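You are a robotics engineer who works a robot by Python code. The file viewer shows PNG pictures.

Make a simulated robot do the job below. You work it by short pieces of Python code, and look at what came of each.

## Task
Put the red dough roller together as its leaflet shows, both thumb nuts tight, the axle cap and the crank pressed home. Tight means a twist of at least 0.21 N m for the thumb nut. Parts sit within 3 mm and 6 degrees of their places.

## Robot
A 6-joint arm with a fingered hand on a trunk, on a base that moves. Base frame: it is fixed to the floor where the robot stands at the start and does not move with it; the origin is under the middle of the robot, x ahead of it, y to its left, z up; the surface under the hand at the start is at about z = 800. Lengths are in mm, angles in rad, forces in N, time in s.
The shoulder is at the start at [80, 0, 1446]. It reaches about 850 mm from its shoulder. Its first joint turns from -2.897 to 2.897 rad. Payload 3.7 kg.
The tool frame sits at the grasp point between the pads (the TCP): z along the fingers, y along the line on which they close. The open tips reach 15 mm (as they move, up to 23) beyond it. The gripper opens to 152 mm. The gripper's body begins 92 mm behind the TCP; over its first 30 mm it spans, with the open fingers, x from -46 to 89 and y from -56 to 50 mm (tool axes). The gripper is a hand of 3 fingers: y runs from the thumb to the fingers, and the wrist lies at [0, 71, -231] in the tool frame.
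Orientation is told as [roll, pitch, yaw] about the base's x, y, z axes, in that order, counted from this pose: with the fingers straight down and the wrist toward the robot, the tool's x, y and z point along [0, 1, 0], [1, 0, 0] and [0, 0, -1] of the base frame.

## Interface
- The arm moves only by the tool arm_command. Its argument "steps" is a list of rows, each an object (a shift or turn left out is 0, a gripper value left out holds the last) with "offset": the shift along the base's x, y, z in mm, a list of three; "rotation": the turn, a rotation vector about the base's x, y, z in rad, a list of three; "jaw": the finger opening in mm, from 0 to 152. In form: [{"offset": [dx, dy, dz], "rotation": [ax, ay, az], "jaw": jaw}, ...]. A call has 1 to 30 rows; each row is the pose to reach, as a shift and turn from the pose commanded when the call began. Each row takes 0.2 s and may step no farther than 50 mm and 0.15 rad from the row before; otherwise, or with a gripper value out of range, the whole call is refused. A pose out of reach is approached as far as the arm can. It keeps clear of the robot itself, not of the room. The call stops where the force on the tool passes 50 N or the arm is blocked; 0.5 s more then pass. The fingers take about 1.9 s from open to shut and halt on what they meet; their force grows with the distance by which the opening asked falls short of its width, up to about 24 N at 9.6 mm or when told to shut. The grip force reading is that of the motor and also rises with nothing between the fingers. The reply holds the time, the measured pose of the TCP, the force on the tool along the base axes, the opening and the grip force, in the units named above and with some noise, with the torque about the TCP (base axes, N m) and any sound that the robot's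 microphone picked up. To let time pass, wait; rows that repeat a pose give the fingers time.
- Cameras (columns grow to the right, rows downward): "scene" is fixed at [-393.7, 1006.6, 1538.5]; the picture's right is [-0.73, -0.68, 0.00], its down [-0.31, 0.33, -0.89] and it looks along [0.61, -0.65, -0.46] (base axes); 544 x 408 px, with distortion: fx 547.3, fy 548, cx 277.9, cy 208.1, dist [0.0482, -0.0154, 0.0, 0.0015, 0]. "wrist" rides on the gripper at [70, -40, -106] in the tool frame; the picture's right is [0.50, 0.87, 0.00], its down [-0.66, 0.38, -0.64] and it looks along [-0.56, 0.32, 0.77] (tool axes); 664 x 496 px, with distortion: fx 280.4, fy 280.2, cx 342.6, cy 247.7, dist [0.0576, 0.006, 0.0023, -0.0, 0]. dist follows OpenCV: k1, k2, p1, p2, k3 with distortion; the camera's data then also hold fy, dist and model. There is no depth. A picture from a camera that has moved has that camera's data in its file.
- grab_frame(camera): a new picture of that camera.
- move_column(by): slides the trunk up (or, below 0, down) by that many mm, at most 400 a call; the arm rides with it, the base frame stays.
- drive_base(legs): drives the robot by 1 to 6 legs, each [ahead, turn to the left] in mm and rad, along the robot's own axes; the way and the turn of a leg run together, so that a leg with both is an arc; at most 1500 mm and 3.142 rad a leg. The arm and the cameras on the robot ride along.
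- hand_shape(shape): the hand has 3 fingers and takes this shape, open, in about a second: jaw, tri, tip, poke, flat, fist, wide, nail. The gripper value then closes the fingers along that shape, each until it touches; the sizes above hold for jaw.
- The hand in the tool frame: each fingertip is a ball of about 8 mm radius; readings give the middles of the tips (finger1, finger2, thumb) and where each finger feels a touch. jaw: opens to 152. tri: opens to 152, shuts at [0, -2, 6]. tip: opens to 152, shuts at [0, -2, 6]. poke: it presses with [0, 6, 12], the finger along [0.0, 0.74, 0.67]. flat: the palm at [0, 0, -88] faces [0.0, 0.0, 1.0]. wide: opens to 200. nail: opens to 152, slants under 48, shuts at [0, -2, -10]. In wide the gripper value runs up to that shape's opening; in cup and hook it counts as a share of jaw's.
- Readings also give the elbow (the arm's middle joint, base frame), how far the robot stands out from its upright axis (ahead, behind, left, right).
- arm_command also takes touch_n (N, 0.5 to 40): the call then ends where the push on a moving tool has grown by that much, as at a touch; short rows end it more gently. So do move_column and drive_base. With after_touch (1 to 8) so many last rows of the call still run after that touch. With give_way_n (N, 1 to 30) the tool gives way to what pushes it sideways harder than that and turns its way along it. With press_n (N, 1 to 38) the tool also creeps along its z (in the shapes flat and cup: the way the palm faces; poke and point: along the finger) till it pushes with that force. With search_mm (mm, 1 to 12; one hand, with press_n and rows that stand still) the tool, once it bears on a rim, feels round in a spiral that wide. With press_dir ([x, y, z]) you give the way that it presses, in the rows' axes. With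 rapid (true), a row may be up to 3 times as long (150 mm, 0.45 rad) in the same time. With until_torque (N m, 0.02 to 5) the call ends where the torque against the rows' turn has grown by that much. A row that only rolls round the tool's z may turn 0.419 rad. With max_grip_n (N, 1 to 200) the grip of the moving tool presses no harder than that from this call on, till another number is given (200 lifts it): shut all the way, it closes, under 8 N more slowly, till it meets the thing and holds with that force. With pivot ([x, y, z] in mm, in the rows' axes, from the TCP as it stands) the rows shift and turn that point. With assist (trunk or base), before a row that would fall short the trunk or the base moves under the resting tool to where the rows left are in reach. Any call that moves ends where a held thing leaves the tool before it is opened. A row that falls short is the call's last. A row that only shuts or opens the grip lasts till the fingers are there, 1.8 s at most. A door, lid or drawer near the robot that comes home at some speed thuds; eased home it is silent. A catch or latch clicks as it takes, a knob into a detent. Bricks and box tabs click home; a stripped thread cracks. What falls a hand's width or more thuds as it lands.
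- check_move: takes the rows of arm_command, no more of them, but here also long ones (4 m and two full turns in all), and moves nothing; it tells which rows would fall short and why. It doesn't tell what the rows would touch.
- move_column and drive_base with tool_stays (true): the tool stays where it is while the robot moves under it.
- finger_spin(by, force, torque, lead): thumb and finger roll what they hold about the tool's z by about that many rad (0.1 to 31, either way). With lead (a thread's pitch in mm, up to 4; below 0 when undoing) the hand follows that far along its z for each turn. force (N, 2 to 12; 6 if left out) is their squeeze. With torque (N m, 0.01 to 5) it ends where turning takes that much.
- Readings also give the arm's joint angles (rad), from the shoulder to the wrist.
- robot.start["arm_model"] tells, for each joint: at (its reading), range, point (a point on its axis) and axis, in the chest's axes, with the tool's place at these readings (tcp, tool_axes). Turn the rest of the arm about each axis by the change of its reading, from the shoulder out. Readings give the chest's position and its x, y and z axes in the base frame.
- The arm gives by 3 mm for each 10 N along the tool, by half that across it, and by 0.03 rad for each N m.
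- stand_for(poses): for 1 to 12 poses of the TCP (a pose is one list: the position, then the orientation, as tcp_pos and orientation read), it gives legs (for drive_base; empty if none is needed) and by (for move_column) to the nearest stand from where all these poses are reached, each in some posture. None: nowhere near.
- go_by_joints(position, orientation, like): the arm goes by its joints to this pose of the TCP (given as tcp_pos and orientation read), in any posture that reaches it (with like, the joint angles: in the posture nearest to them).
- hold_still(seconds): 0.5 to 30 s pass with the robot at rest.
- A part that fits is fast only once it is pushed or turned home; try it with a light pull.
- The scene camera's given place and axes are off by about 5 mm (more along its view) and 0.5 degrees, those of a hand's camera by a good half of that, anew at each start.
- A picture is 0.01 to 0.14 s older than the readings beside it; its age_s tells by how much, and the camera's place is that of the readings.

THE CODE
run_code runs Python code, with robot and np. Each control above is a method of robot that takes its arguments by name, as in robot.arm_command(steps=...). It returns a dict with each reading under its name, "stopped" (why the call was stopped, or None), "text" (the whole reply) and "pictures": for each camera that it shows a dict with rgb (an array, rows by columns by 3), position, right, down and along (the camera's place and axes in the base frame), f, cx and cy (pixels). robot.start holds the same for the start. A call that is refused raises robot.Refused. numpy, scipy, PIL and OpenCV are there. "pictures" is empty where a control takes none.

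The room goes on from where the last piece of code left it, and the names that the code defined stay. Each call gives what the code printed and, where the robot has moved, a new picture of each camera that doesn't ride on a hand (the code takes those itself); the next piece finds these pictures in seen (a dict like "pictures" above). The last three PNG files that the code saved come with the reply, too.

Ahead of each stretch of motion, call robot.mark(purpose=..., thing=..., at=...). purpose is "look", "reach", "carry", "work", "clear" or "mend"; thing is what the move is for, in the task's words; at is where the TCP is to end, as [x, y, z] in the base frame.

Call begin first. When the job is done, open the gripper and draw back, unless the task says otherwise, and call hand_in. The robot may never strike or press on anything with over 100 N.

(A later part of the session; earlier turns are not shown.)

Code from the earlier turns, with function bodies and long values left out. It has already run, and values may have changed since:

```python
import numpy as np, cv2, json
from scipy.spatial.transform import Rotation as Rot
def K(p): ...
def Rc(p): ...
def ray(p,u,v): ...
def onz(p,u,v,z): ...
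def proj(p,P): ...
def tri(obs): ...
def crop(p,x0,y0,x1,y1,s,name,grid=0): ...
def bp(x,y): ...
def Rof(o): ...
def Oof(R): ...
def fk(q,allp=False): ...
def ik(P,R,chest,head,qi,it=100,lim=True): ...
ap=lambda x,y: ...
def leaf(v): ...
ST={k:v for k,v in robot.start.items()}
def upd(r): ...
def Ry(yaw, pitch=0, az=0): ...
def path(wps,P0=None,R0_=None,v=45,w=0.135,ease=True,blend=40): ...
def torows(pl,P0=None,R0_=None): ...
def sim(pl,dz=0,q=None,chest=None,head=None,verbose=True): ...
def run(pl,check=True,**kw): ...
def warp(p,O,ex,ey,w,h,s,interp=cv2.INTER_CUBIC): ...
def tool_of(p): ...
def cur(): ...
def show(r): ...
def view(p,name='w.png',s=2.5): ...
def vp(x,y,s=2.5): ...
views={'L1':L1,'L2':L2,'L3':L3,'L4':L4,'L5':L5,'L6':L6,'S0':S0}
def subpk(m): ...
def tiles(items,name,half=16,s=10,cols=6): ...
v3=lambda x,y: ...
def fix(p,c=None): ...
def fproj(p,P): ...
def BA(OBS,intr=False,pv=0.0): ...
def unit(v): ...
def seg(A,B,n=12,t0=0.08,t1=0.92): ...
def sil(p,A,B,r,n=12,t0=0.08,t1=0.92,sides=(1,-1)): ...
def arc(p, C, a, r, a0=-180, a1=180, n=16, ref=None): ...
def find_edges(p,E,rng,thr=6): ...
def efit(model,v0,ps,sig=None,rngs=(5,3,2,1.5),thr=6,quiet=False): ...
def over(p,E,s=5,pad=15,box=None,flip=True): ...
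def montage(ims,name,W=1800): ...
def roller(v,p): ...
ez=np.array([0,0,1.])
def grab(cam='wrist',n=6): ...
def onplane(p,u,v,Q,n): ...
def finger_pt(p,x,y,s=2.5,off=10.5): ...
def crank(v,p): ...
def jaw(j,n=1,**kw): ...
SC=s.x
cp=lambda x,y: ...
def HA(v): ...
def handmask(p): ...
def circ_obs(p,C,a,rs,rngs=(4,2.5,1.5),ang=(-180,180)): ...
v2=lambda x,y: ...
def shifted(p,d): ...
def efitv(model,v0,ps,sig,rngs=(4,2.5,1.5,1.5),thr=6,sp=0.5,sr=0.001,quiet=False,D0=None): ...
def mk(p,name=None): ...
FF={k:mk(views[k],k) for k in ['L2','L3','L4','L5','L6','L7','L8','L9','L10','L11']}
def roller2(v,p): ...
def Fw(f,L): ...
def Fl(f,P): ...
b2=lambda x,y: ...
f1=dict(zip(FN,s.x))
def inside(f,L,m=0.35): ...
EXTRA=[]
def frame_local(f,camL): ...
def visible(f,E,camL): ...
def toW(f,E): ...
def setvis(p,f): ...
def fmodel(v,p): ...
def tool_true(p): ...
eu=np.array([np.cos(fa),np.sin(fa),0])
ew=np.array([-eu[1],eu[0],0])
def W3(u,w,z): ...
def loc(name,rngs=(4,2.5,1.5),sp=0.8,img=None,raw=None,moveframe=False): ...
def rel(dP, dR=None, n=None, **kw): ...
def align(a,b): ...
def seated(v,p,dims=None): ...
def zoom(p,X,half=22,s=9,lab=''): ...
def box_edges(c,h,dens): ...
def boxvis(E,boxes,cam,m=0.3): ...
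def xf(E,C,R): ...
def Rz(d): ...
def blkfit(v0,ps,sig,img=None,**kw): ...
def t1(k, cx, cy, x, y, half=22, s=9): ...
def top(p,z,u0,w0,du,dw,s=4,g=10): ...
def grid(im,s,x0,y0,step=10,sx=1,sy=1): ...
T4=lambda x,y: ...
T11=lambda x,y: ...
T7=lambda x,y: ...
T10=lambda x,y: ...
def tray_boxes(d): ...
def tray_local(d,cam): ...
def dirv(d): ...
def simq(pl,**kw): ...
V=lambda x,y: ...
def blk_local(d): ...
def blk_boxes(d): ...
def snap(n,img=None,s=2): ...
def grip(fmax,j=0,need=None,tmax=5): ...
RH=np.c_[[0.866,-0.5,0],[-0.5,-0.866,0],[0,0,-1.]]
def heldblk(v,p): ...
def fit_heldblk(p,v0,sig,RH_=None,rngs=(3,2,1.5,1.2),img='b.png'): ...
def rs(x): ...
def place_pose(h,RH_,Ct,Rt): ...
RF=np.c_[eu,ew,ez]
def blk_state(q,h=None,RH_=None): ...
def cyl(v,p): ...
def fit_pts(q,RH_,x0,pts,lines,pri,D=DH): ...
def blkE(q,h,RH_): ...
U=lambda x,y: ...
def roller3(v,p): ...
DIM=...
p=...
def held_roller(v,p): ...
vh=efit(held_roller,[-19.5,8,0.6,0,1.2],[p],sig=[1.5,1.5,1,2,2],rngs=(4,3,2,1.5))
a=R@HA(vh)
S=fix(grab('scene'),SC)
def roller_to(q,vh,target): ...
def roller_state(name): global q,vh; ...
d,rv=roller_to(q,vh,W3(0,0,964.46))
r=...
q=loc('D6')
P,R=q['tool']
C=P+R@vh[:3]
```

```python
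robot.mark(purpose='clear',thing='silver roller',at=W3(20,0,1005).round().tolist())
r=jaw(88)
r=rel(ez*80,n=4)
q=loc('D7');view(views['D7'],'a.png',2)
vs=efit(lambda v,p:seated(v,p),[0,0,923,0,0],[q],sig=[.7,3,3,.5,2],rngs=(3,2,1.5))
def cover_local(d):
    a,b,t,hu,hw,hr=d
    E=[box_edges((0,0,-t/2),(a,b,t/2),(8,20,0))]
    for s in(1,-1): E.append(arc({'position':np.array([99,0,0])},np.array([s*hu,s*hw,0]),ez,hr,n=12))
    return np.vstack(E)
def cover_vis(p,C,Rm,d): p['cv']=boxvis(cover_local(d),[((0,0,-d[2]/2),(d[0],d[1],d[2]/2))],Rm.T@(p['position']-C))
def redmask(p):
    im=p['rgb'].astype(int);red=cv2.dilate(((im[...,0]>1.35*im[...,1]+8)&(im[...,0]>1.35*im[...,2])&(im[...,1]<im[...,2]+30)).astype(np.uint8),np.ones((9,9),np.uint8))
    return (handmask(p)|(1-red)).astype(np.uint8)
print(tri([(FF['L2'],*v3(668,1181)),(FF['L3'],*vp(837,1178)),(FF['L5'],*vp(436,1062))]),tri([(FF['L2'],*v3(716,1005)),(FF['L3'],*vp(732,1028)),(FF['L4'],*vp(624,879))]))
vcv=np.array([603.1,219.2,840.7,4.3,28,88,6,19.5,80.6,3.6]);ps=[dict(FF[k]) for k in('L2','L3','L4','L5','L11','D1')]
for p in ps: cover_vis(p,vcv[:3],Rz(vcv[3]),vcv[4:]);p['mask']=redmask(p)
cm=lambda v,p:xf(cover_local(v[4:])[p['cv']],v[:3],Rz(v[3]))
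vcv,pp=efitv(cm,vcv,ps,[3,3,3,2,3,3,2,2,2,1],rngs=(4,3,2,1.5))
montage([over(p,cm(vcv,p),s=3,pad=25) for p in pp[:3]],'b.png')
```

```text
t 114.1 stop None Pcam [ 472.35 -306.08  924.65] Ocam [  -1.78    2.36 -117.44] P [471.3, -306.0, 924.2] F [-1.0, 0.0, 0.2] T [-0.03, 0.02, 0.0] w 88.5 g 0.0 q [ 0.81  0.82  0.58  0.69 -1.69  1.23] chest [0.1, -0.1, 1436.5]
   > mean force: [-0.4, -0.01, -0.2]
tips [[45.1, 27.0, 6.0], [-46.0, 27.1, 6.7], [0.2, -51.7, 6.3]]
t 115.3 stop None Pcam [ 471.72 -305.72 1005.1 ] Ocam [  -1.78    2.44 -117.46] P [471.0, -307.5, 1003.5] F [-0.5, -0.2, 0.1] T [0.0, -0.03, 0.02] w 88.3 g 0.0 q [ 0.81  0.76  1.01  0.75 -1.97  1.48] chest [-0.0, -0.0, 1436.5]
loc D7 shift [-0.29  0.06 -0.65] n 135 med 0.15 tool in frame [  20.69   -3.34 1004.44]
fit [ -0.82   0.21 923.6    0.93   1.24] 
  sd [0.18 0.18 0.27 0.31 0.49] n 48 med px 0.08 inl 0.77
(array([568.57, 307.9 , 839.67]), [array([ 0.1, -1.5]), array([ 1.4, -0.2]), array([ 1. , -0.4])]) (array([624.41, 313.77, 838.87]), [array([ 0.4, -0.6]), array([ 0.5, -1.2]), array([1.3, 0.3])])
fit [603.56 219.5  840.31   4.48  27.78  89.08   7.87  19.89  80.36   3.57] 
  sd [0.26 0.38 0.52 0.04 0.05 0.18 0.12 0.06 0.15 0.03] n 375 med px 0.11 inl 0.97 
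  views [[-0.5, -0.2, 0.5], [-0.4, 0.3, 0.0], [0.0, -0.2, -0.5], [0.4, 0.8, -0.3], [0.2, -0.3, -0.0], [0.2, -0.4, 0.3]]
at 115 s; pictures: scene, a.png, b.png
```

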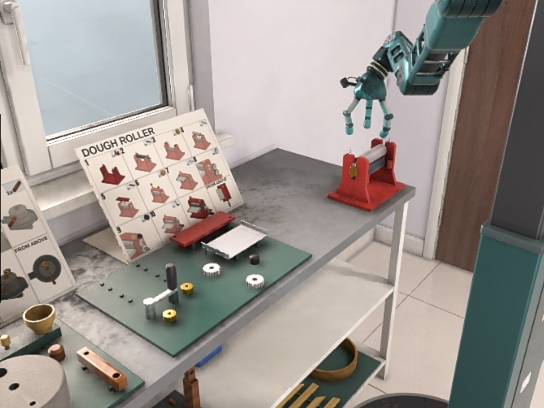

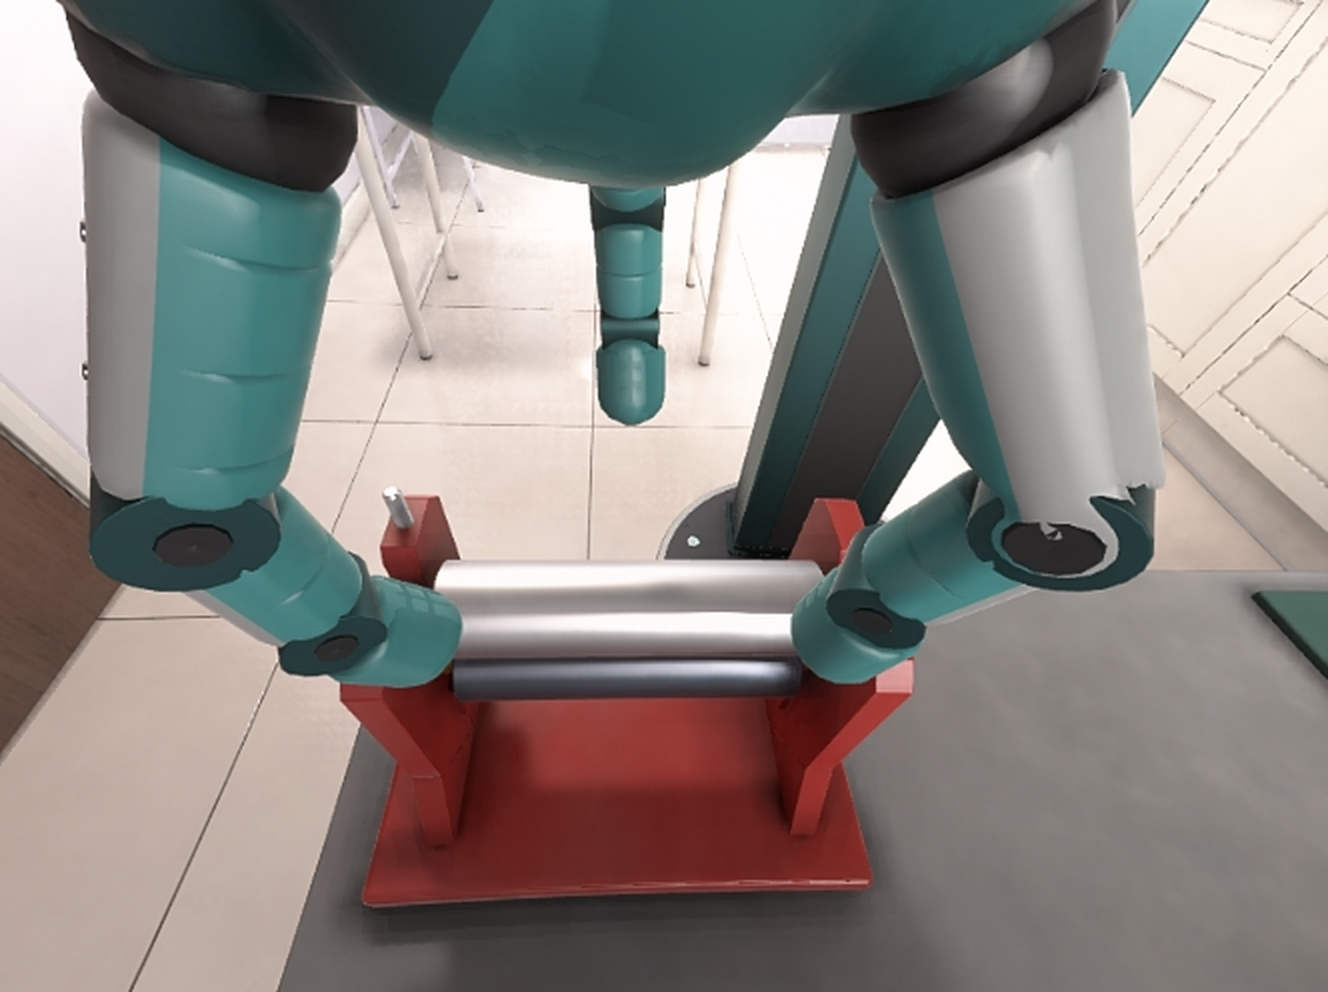

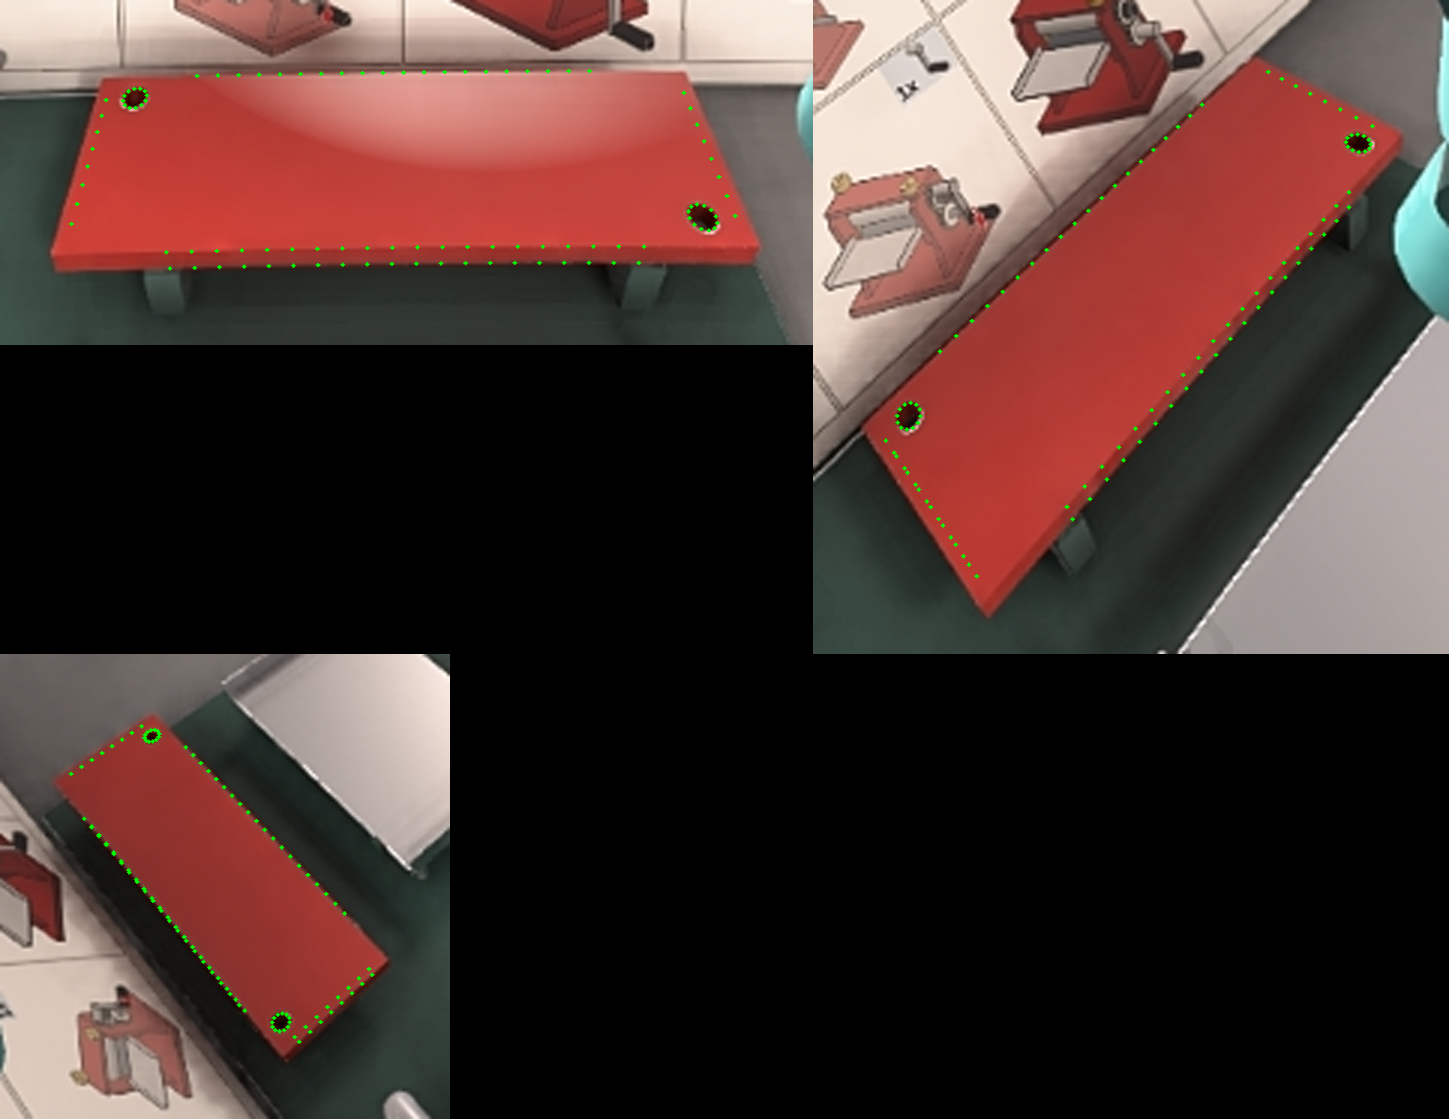

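```python
vcv[5]=92.8
for p in ps: cover_vis(p,vcv[:3],Rz(vcv[3]),vcv[4:])
vcv,pp=efitv(cm,vcv,ps,[3,3,3,2,3,3,2,2,2,1],rngs=(3,2,1.5))
Rcv=Ry(-120+vcv[3]);Gc=vcv[:3]+dirv(vcv[3])*12;Gc[2]=vcv[2]-4-0.7+6
pl=path([([560,-130,1030],Ry(-116),95),([605,120,1020],Rcv,95),(Gc+[0,0,165],Rcv,95)]);o=simq(pl)
robot.mark(purpose='reach',thing='cover',at=Gc.round().tolist())
r=run(pl)
if r:
    show(robot.move_column(by=-125))
    p=snap('E1','a.png');p=dict(p);cover_vis(p,vcv[:3],Rz(vcv[3]),vcv[4:]);p['mask']=redmask(p)
    vc1=efit(cm,vcv,[p],sig=[5,5,1,2]+[.01]*6,rngs=(4,3,2,1.5));montage([over(p,cm(vc1,p),s=3)],'b.png')
    G=vc1[:3]+dirv(vc1[3])*12;G[2]=vc1[2]+1.3;print('to go',G-p['tool'][0])
```

```text
fit [603.46 219.56 840.44   4.47  27.73  92.21   7.93  19.89  80.25   3.56] 
  sd [0.26 0.38 0.51 0.04 0.05 0.16 0.1  0.06 0.14 0.03] n 417 med px 0.10 inl 0.99 
  views [[-0.4, -0.1, 0.4], [-0.2, 0.1, -0.4], [-0.0, 0.3, 0.2], [0.4, 0.6, -0.3], [0.1, -0.6, -0.2], [0.1, -0.4, 0.3]]
max err 0.0 qmin [-0.3   0.61  0.99  0.51 -1.97  1.54] qmax [ 0.77  0.78  1.39  0.77 -1.29  2.3 ] elbow zmin [ 302.  -34. 1177.]
t 118.6 stop None Pcam [ 615.74  223.32 1002.32] Ocam [   0.1    -0.07 -115.4 ] P [613.7, 220.2, 1000.5] F [0.5, 0.1, -0.1] T [0.01, -0.01, -0.01] w 93.8 g 0.0 q [-0.3   0.78  0.98  0.51 -1.28  2.29] chest [0.1, 0.1, 1436.5]
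t 120.7 stop None Pcam [614.84 222.78 877.5 ] Ocam [   0.26   -0.02 -115.41] P [614.7, 221.5, 877.8] F [0.2, -0.3, 0.3] T [0.02, -0.03, 0.03] w 93.8 g 0.0 q [-0.3   0.78  0.98  0.52 -1.28  2.29] chest [0.2, -0.5, 1313.4]
fit [605.3  217.92 839.46   4.34  27.73  92.21   7.93  19.89  80.25   3.56] 
  sd [0.09 0.14 0.17 0.05 0.01 0.01 0.01 0.01 0.01 0.01] n 66 med px 0.10 inl 0.98
to go [  2.43  -3.95 -36.74]
at 121 s; pictures: scene, a.png, b.png
```

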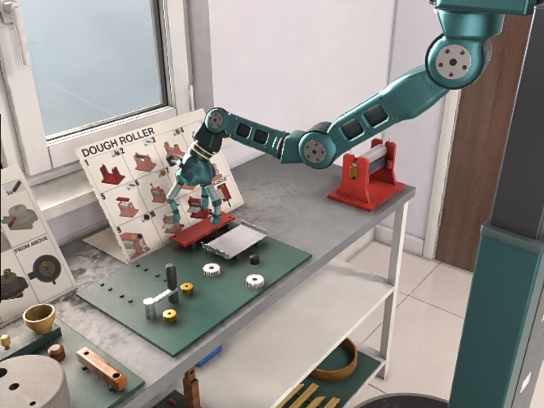

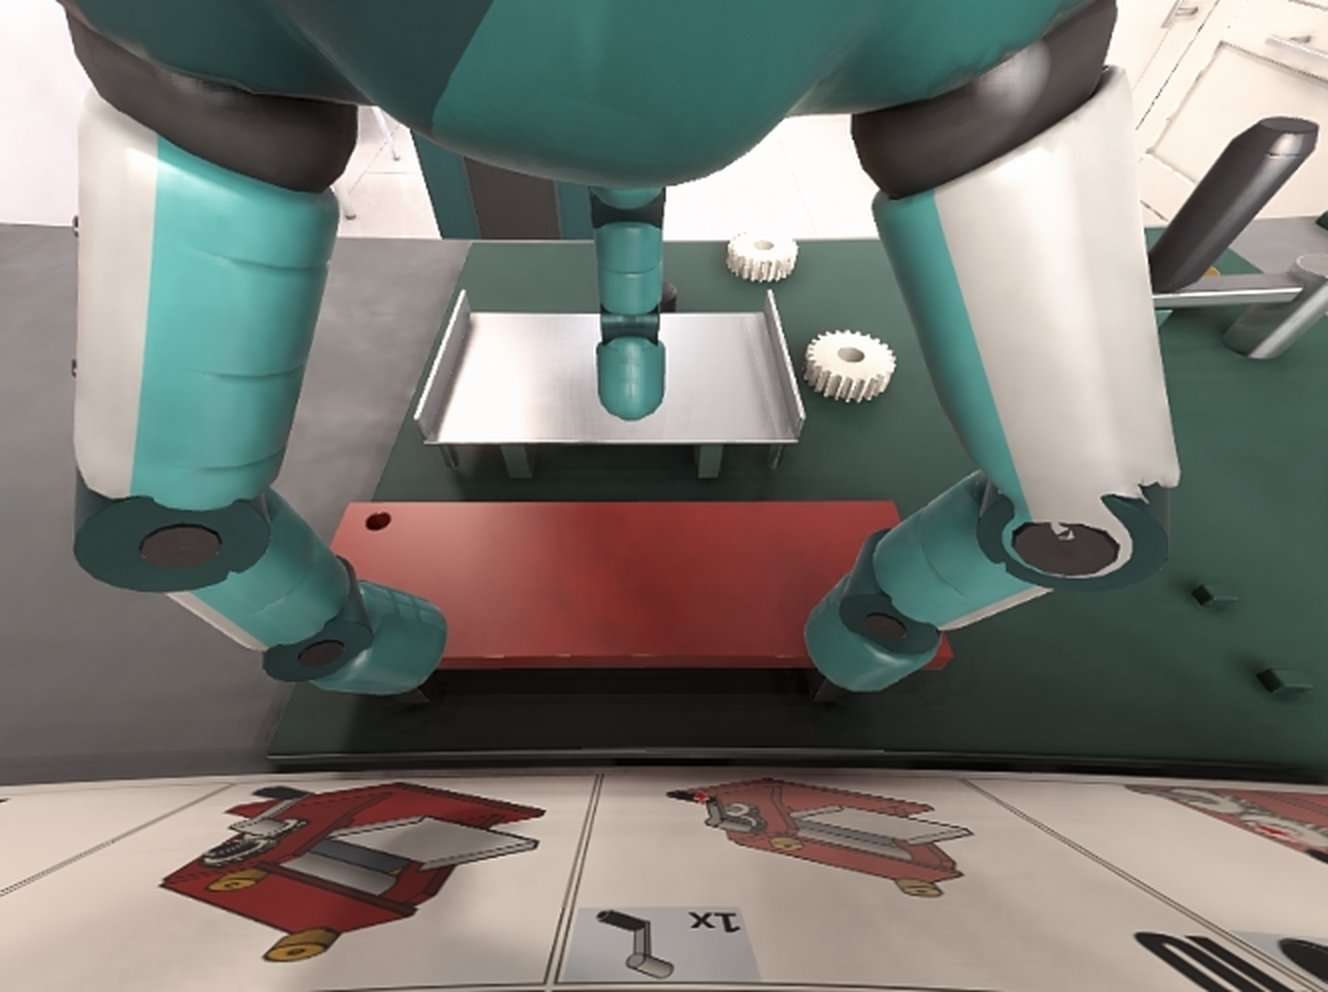

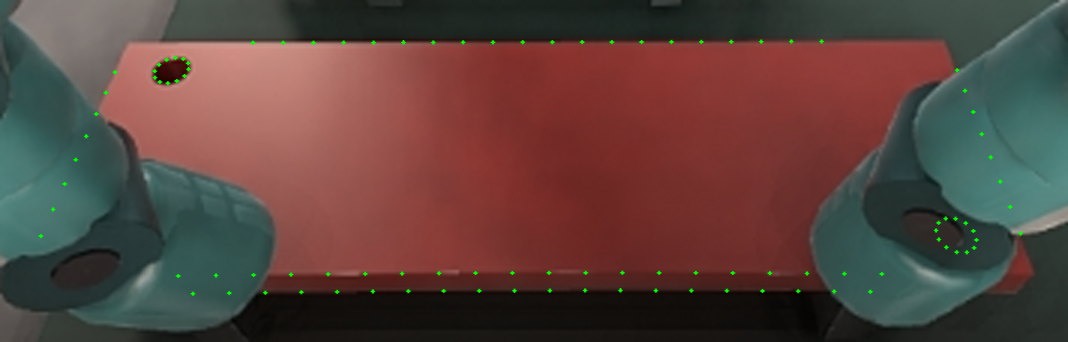

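```python
d=G-p['tool'][0]
r=robot.arm_command(steps=[{'offset':[d[0],d[1],z]} for z in(-8,-20,-31,d[2])]);show(r)
p=snap('E2');p=dict(p);cover_vis(p,vcv[:3],Rz(vcv[3]),vcv[4:]);p['mask']=redmask(p)
vc2=efit(cm,vc1,[p],sig=[5,5,1.5,2]+[.01]*6,rngs=(4,3,2,1.5));P,R=p['tool'];print('cover top in tool',R.T@(vc2[:3]-P),ST['fingertips'])
montage([over(p,cm(vc2,p),s=3)],'b.png')
```

```text
t 121.8 stop None Pcam [617.62 217.9  840.79] Ocam [   0.18   -0.01 -115.36] P [617.0, 219.4, 839.9] F [-0.3, -0.1, 0.2] T [0.0, 0.02, 0.04] w 93.8 g 0.0 q [-0.3   0.78  0.82  0.55 -1.15  2.2 ] chest [0.6, -0.5, 1313.3]
fit [605.61 216.87 839.9    4.41  27.73  92.21   7.93  19.89  80.25   3.56] 
  sd [0.1  0.14 0.14 0.05 0.01 0.01 0.01 0.01 0.01 0.01] n 66 med px 0.12 inl 0.92
cover top in tool [-10.41   6.07   0.86] [[47.6, 28.5, 6.3], [-48.6, 27.2, 5.8], [0.2, -55.6, 6.1]]
at 122 s; pictures: scene, b.png
```

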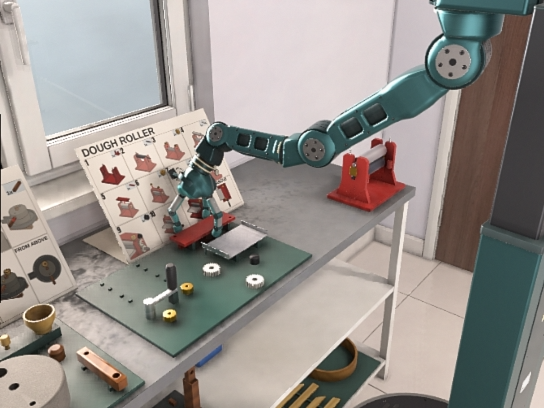

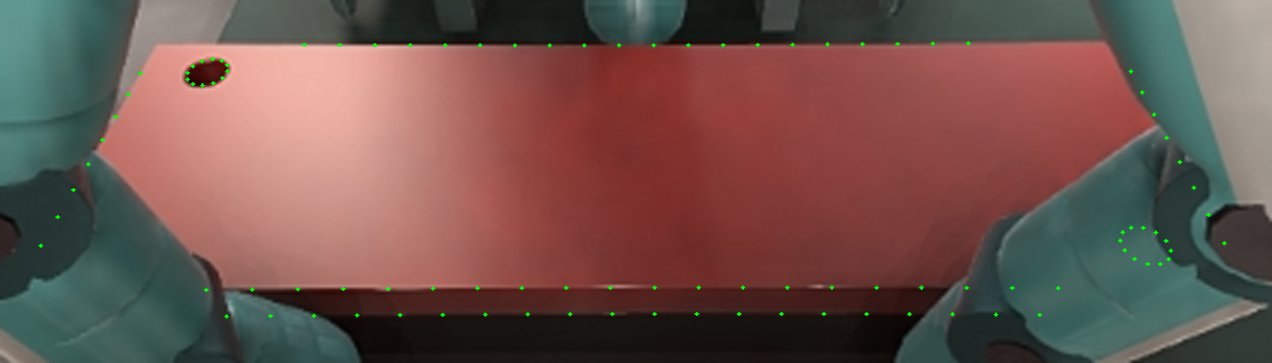

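```python
r=grip(9,need=6.5)
if ST['grip_force']>5:
    robot.mark(purpose='carry',thing='cover',at=W3(12,0,960).round().tolist())
    r=robot.arm_command(steps=[{'offset':[0,0,z]} for z in(4,12,24,34)]);show(r);print(ST['fingertips'])
p=snap('E3','a.png')
```

```text
t 123.1 stop None Pcam [617.92 217.45 840.92] Ocam [   0.23   -0.01 -115.35] P [617.3, 218.9, 840.0] F [0.2, -0.2, 0.5] T [0.01, 0.03, 0.02] w 74.6 g 0.1 q [-0.3   0.78  0.82  0.55 -1.15  2.2 ] chest [0.7, -0.7, 1313.4]
   > mean force: [0.21, -0.13, 0.23]
   > touch: [[32.3, 25.4, 7.0], [-35.9, 20.6, 6.0], -]
tips [[38.4, 21.6, 6.5], [-41.1, 24.4, 6.4], [0.3, -46.0, 6.3]]
t 123.6 stop None Pcam [617.76 217.67 840.77] Ocam [   0.2    -0.01 -115.28] P [617.2, 219.1, 840.0] F [0.6, 0.2, -0.4] T [-0.03, -0.02, 0.02] w 72.9 g 9.4 q [-0.3   0.78  0.82  0.55 -1.15  2.19] chest [0.7, -0.6, 1313.3]
   > mean force: [1.09, -0.28, 0.37]
   > touch: [[30.0, 23.8, 6.1], [-36.4, 21.0, 5.6], [-7.4, -40.9, 5.5]]
tips [[36.4, 21.4, 6.1], [-41.1, 24.4, 6.4], [0.0, -44.2, 6.4]]
t 124.9 stop None Pcam [616.6  219.28 872.45] Ocam [   0.22    0.12 -115.29] P [615.3, 217.9, 872.7] F [0.0, 0.1, -2.8] T [0.01, -0.01, 0.03] w 67.5 g 9.1 q [-0.3   0.78  0.97  0.52 -1.27  2.27] chest [0.5, 1.0, 1313.5]
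   > touch: [[24.9, 21.9, 5.2], [-38.1, 22.0, 6.6], [-6.3, -35.1, 5.0]]
[[30.8, 17.7, 5.6], [-43.1, 24.6, 5.4], [-0.8, -38.2, 5.2]]
at 125 s; pictures: scene, a.png
```

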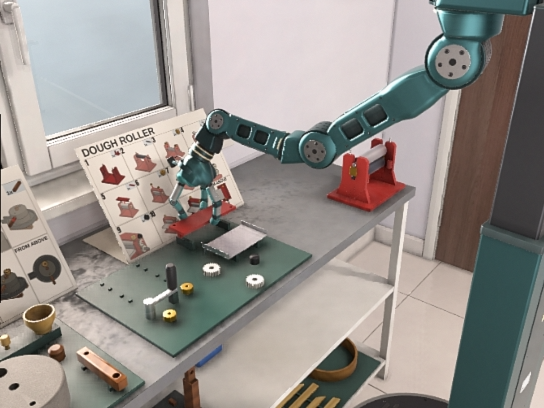

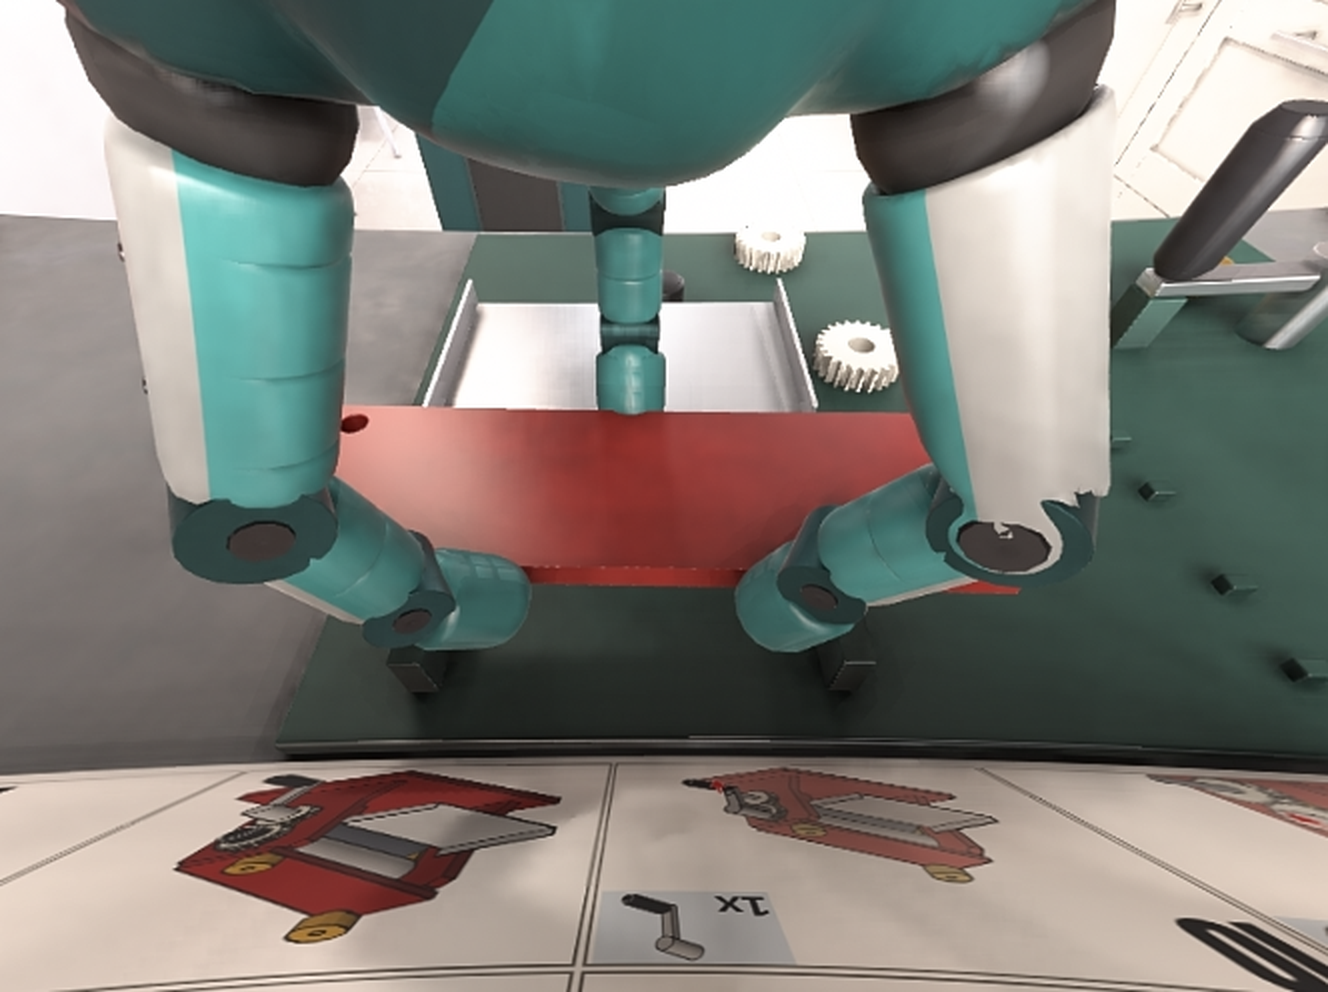

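```python
show(robot.move_column(by=158));print(ST['fingertips'])
pl=path([([590,-30,1030],Ry(-116)),([525,-200,1025],Ry(-116)),(W3(17,0,1010),Ry(-115.9))],v=36);o=simq(pl)
r=run(pl)
if r:
    print(ST['fingertips'])
    EXTRA.append(lambda L:(np.hypot(L[...,0],L[...,2]-923.5)<18.5)&(np.abs(L[...,1])<70))
    view(grab(),'a.png',2)
```

```text
t 127.3 stop None Pcam [ 617.    217.86 1030.44] Ocam [   0.23   -0.02 -115.31] P [617.7, 216.8, 1028.7] F [0.5, -0.4, -2.3] T [0.0, -0.03, 0.01] w 67.4 g 8.8 q [-0.29  0.78  0.97  0.52 -1.27  2.27] chest [0.8, 0.3, 1469.3]
   > touch: [[25.1, 20.1, 5.7], [-37.9, 21.5, 6.0], [-5.9, -36.0, 5.3]]
[[30.8, 17.7, 5.6], [-43.1, 24.6, 5.4], [-0.8, -38.2, 5.2]]
max err 0.0 qmin [-0.26  0.6   1.02  0.53 -1.92  1.41] qmax [ 0.8   0.75  1.3   0.73 -1.31  2.26] elbow zmin [ 288.  -77. 1207.]
t 131.2 stop None Pcam [ 467.31 -306.07 1010.65] Ocam [  -0.26   -0.04 -115.88] P [465.0, -306.1, 1011.2] F [0.9, 0.3, -2.9] T [-0.02, -0.05, 0.02] w 67.1 g 9.1 q [ 0.8   0.71  1.02  0.7  -1.93  1.4 ] chest [0.8, 0.8, 1468.9]
   > touch: [[24.9, 19.5, 4.4], [-37.7, 22.3, 6.5], [-4.7, -34.9, 5.8]]
[[30.2, 16.2, 5.7], [-43.1, 24.6, 5.4], [-0.1, -37.9, 4.9]]
at 131 s; pictures: scene, a.png
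```

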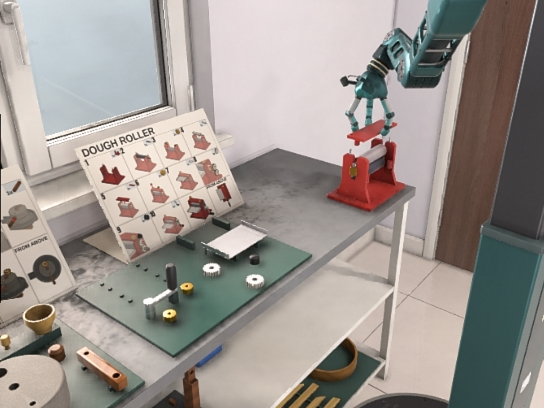

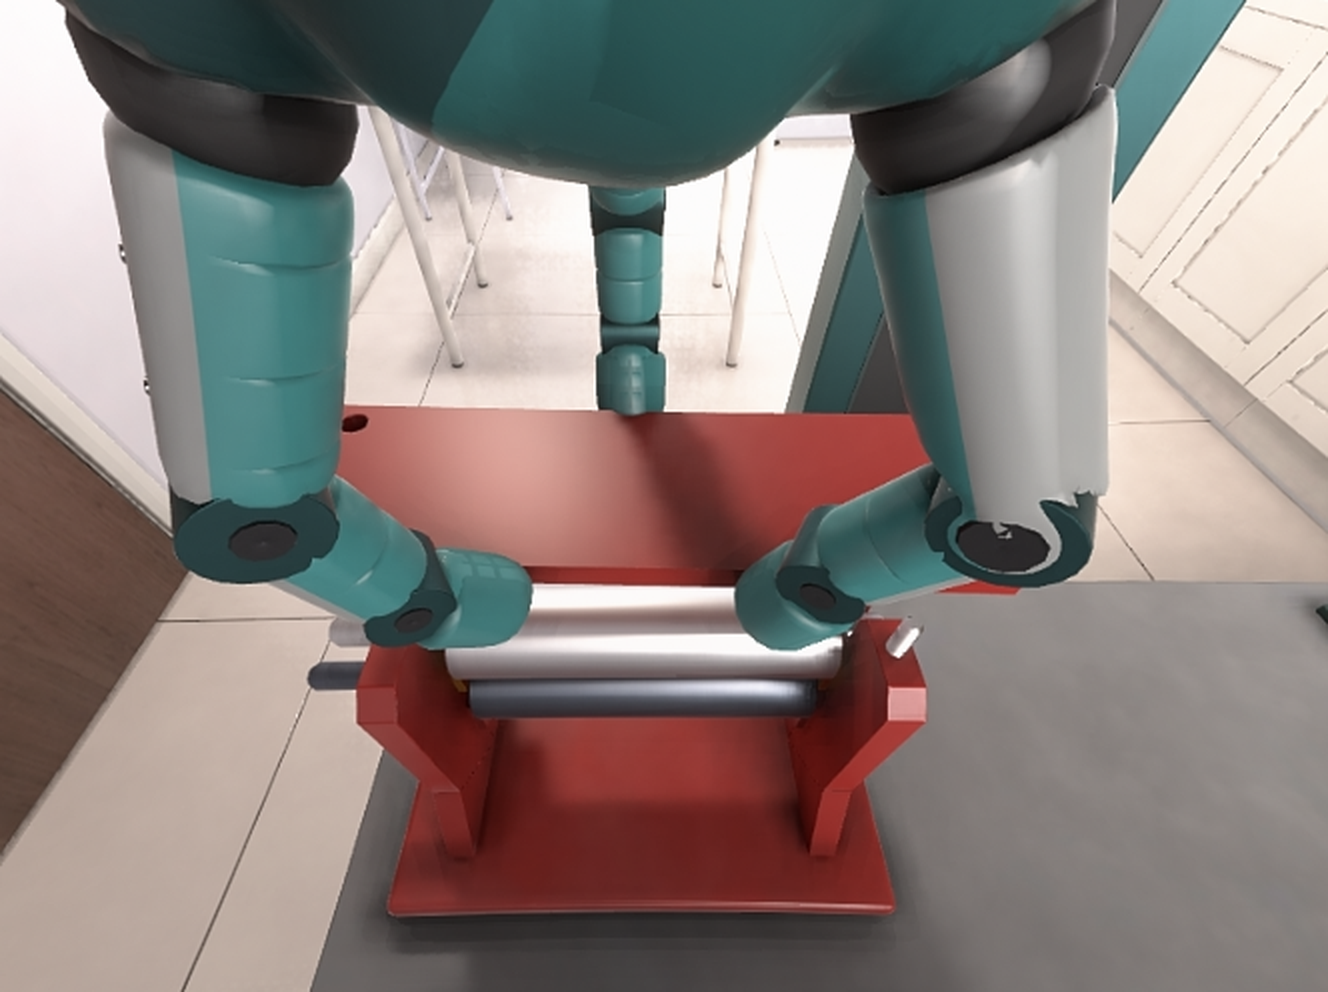

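```python
_mk=mk
MASKX=None
def mk(p,name=None):
    q=_mk(p,name)
    if MASKX is not None: q['mask']=q['mask']|MASKX
    return q
MASKX=np.zeros((496,664),np.uint8);MASKX[495-300:,:]=1
q=loc('E4',img='a.png');MASKX=None
CVD=vcv[4:].copy()
def heldcover(v,p):
    P,R=p['tool'];Rb=R@RH@Rot.from_rotvec(np.radians(v[3:6])).as_matrix();a,b,t,hu,hw,hr=CVD
    E=[seg((-a,-80,0),(-a,75,0),30,0,1),seg((a,-22,0),(a,22,0),10,0,1),seg((a,-20,-t),(a,20,-t),10,0,1),seg((a,75,-t),(a,90,-t),6,0,1),seg((a,b,-t),(a,b,-t+3),3,.2,.9),arc({'position':np.array([99,0,0])},np.array([-hu,-hw,0]),ez,hr,n=16)]
    return xf(np.vstack(E),P+R@v[:3],Rb)
def cover_state(q,h0,sig):
    p=dict(q);p['mask']=None
    h=efit(heldcover,h0,[p],sig=sig,rngs=(4,3,2,1.5,1.2));P,R=q['tool'];Rb=R@RH@Rot.from_rotvec(np.radians(h[3:6])).as_matrix();C=P+R@h[:3]
    print('centre',Fl(f1,C)[0],'holes',Fl(f1,[C+Rb@[19.9,80.3,-8],C+Rb@[-19.9,-80.3,-8]]),'turn',np.degrees(Rot.from_matrix(RF@Rb.T).as_rotvec()))
    montage([over(p,heldcover(h,p),s=4.5,pad=20)],'b.png');return h
hc=cover_state(q,np.array([-13.6,8,1.2,0,0,-1.]),[3,3,.8,1,1.5,2])
```

```text
loc E4 shift [-1.14  0.52  0.58] n 113 med 0.18 tool in frame [  15.37   -2.83 1011.28]
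fit [-13.41   7.49   1.77  -0.41   0.06  -1.31] 
  sd [0.1  0.19 0.09 0.14 0.1  0.13] n 74 med px 0.10 inl 0.97
centre [   0.     -2.62 1009.59] holes [[  21.6    77.18 1001.09]
 [ -21.69  -82.5  1002.08]] turn [ 0.29 -0.32  1.25]
at 131 s; pictures: a.png, b.png
```

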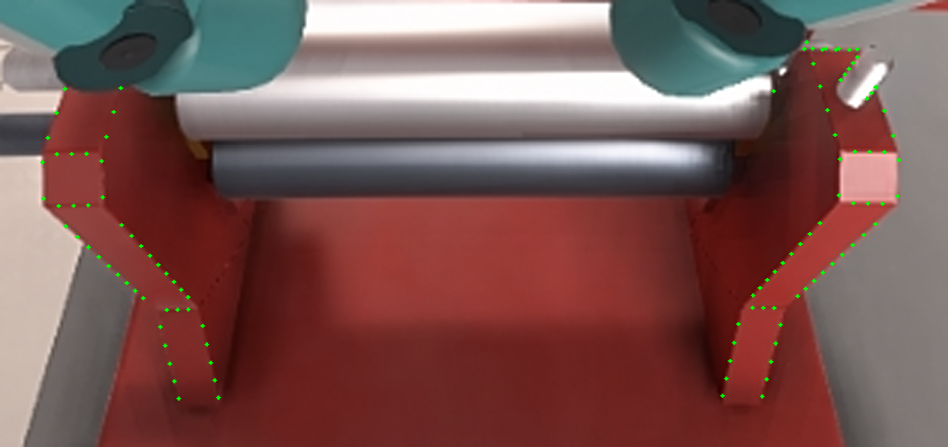

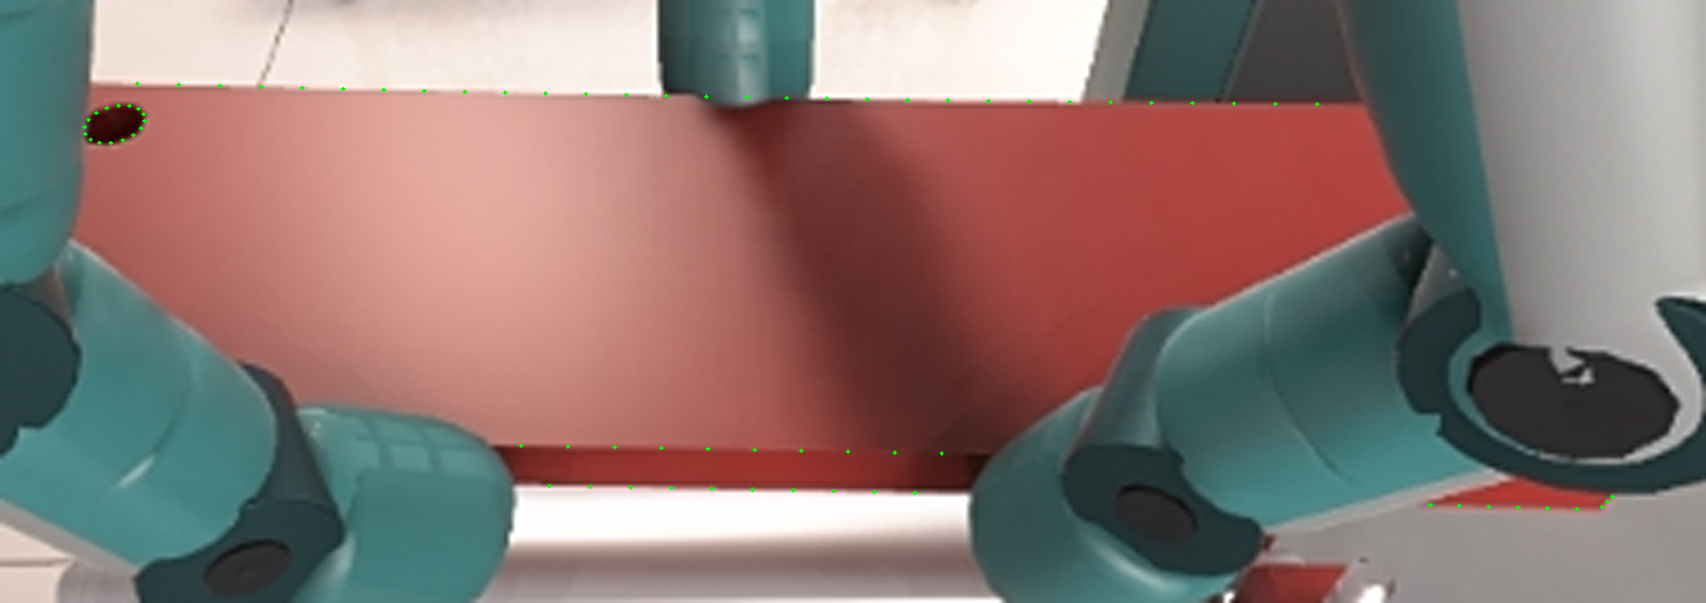

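```python
P,R=q['tool'];Pt,Rt=place_pose(hc,RH,W3(0,0,982),RF)
r=rel(Pt-P,Rot.from_matrix(Rt@R.T).as_rotvec(),n=3)
MASKX=np.zeros((496,664),np.uint8);MASKX[495-298:,:]=1
q=loc('E5',img='a.png');MASKX=None
hc=cover_state(q,hc,[.7,.7,.4,.4,.4,.7])
```

```text
t 132.2 stop None Pcam [ 466.11 -301.87  981.92] Ocam [  -0.21    0.49 -114.84] P [467.0, -301.3, 981.2] F [0.0, -0.3, -3.0] T [-0.02, -0.02, 0.01] w 67.1 g 8.9 q [ 0.8   0.71  0.92  0.68 -1.85  1.32] chest [0.8, 0.5, 1468.9]
   > touch: [[25.2, 20.2, 5.7], [-38.2, 21.2, 6.5], [-4.7, -35.3, 4.8]]
loc E5 shift [0.39 1.26 0.39] n 90 med 0.18 tool in frame [ 16.1    1.91 982.33]
fit [-13.41   7.5    1.77  -0.41   0.03  -1.33] 
  sd [0.1  0.17 0.09 0.13 0.1  0.12] n 74 med px 0.12 inl 0.97
centre [  0.74   1.85 980.55] holes [[ 21.01  82.06 972.66]
 [-19.53 -78.35 972.44]] turn [-0.08  0.01  0.26]
at 132 s; pictures: scene, a.png, b.png
```

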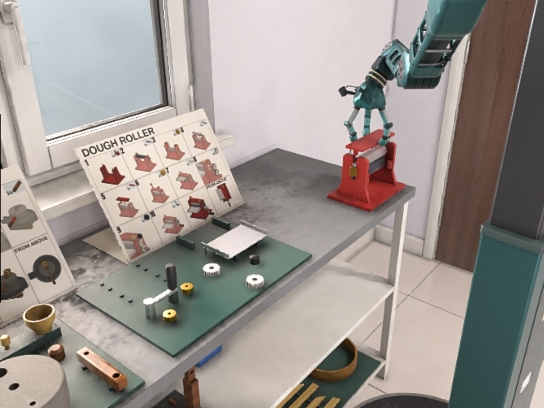

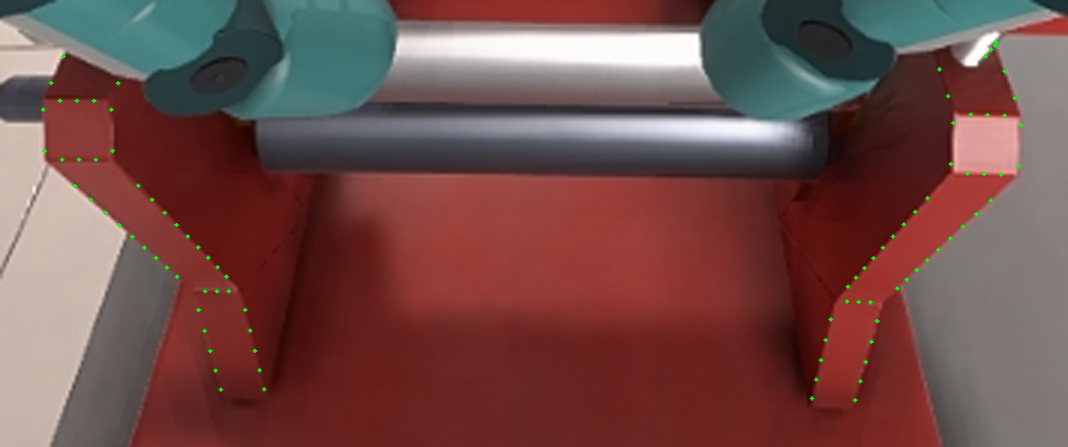

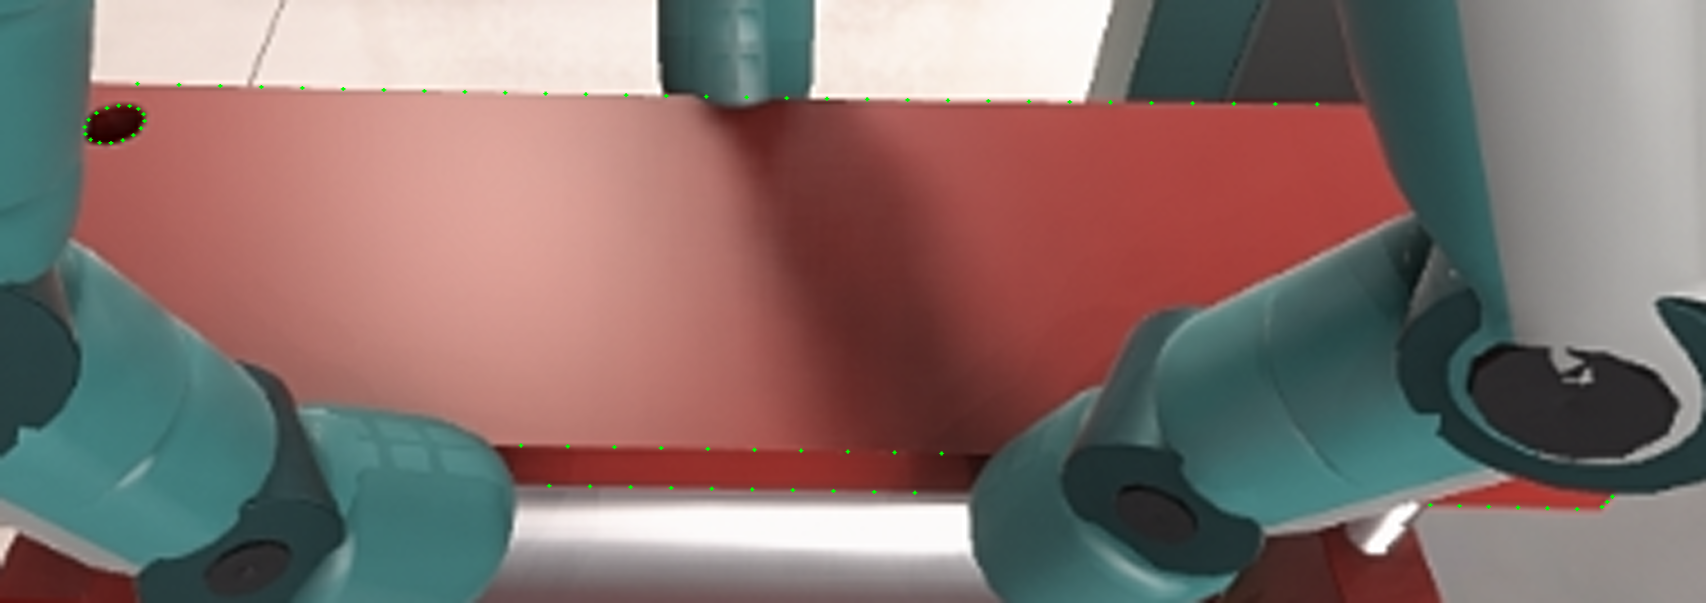

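```python
def cover_loc(n):
    global MASKX,hc,q
    MASKX=np.zeros((496,664),np.uint8);MASKX[495-298:,:]=1
    q=loc(n);MASKX=None
    hc=cover_state(q,hc,[.7,.7,.4,.4,.4,.7]);P,R=q['tool'];return Fl(f1,P+R@hc[:3])[0]
P,R=q['tool'];Pt,Rt=place_pose(hc,RH,W3(0,0,979),RF)
r=rel(Pt-P,Rot.from_matrix(Rt@R.T).as_rotvec(),n=1)
C=cover_loc('E6')
if np.hypot(C[0],C[1])<1.1:
    d=-eu*C[0]*.7-ew*C[1]*.7
    r=robot.arm_command(steps=[{'offset':(d+ez*z).tolist()} for z in(-1.5,-3,-5,-8,-12,-16,-19,-22)],touch_n=3);show(r)
    C=cover_loc('E7')
```

```text
t 132.7 stop None Pcam [ 466.5  -302.17  980.55] Ocam [  -0.08    0.49 -114.35] P [466.1, -303.2, 980.6] F [-0.4, 0.9, -2.7] T [0.05, -0.02, -0.01] w 67.1 g 9.1 q [ 0.8   0.71  0.9   0.68 -1.85  1.31] chest [0.9, 0.5, 1468.9]
   > touch: [[24.8, 19.5, 4.3], [-38.0, 22.0, 6.3], [-4.7, -35.2, 4.6]]
loc E6 shift [-0.3   0.2   0.29] n 89 med 0.17 tool in frame [ 15.71   0.56 980.86]
fit [-13.4    7.51   1.78  -0.4    0.04  -1.34] 
  sd [0.09 0.17 0.09 0.13 0.1  0.12] n 74 med px 0.10 inl 0.99
centre [  0.36   0.34 979.04] holes [[ 19.93  80.73 971.13]
 [-19.17 -80.04 970.95]] turn [-0.04  0.12 -0.25]
t 135.2 stop stopped in row 8: the force on the tool changed by as much as was asked; the commanded pose now lies on the row's line, as far along as the tool got Pcam [ 467.89 -301.87  961.26] Ocam [  -0.09    0.5  -114.33] P [465.8, -303.2, 961.1] F [0.2, -1.1, -1.4] T [-0.02, -0.03, 0.02] w 67.1 g 8.9 q [ 0.8   0.73  0.79  0.66 -1.78  1.25] chest [0.7, 0.8, 1468.9]
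   > touch: [[25.4, 19.3, 4.6], [-38.2, 22.2, 6.3], [-4.7, -34.1, 5.5]]
   > stopped in row 8: the force on the tool changed by as much as was asked; the commanded pose now lies on the row's line, as far along as the tool got
loc E7 shift [-1.42 -0.5  -0.13] n 77 med 0.18 tool in frame [ 15.89   0.38 961.19]
fit [-13.69   7.46   1.73  -0.44   0.35  -1.43] 
  sd [0.1  0.18 0.09 0.14 0.1  0.12] n 74 med px 0.15 inl 0.95
centre [  0.31   0.38 959.42] holes [[ 20.12  80.69 951.36]
 [-19.57 -79.94 951.48]] turn [ 0.   -0.22 -0.04]
at 135 s; pictures: scene, b.png
```

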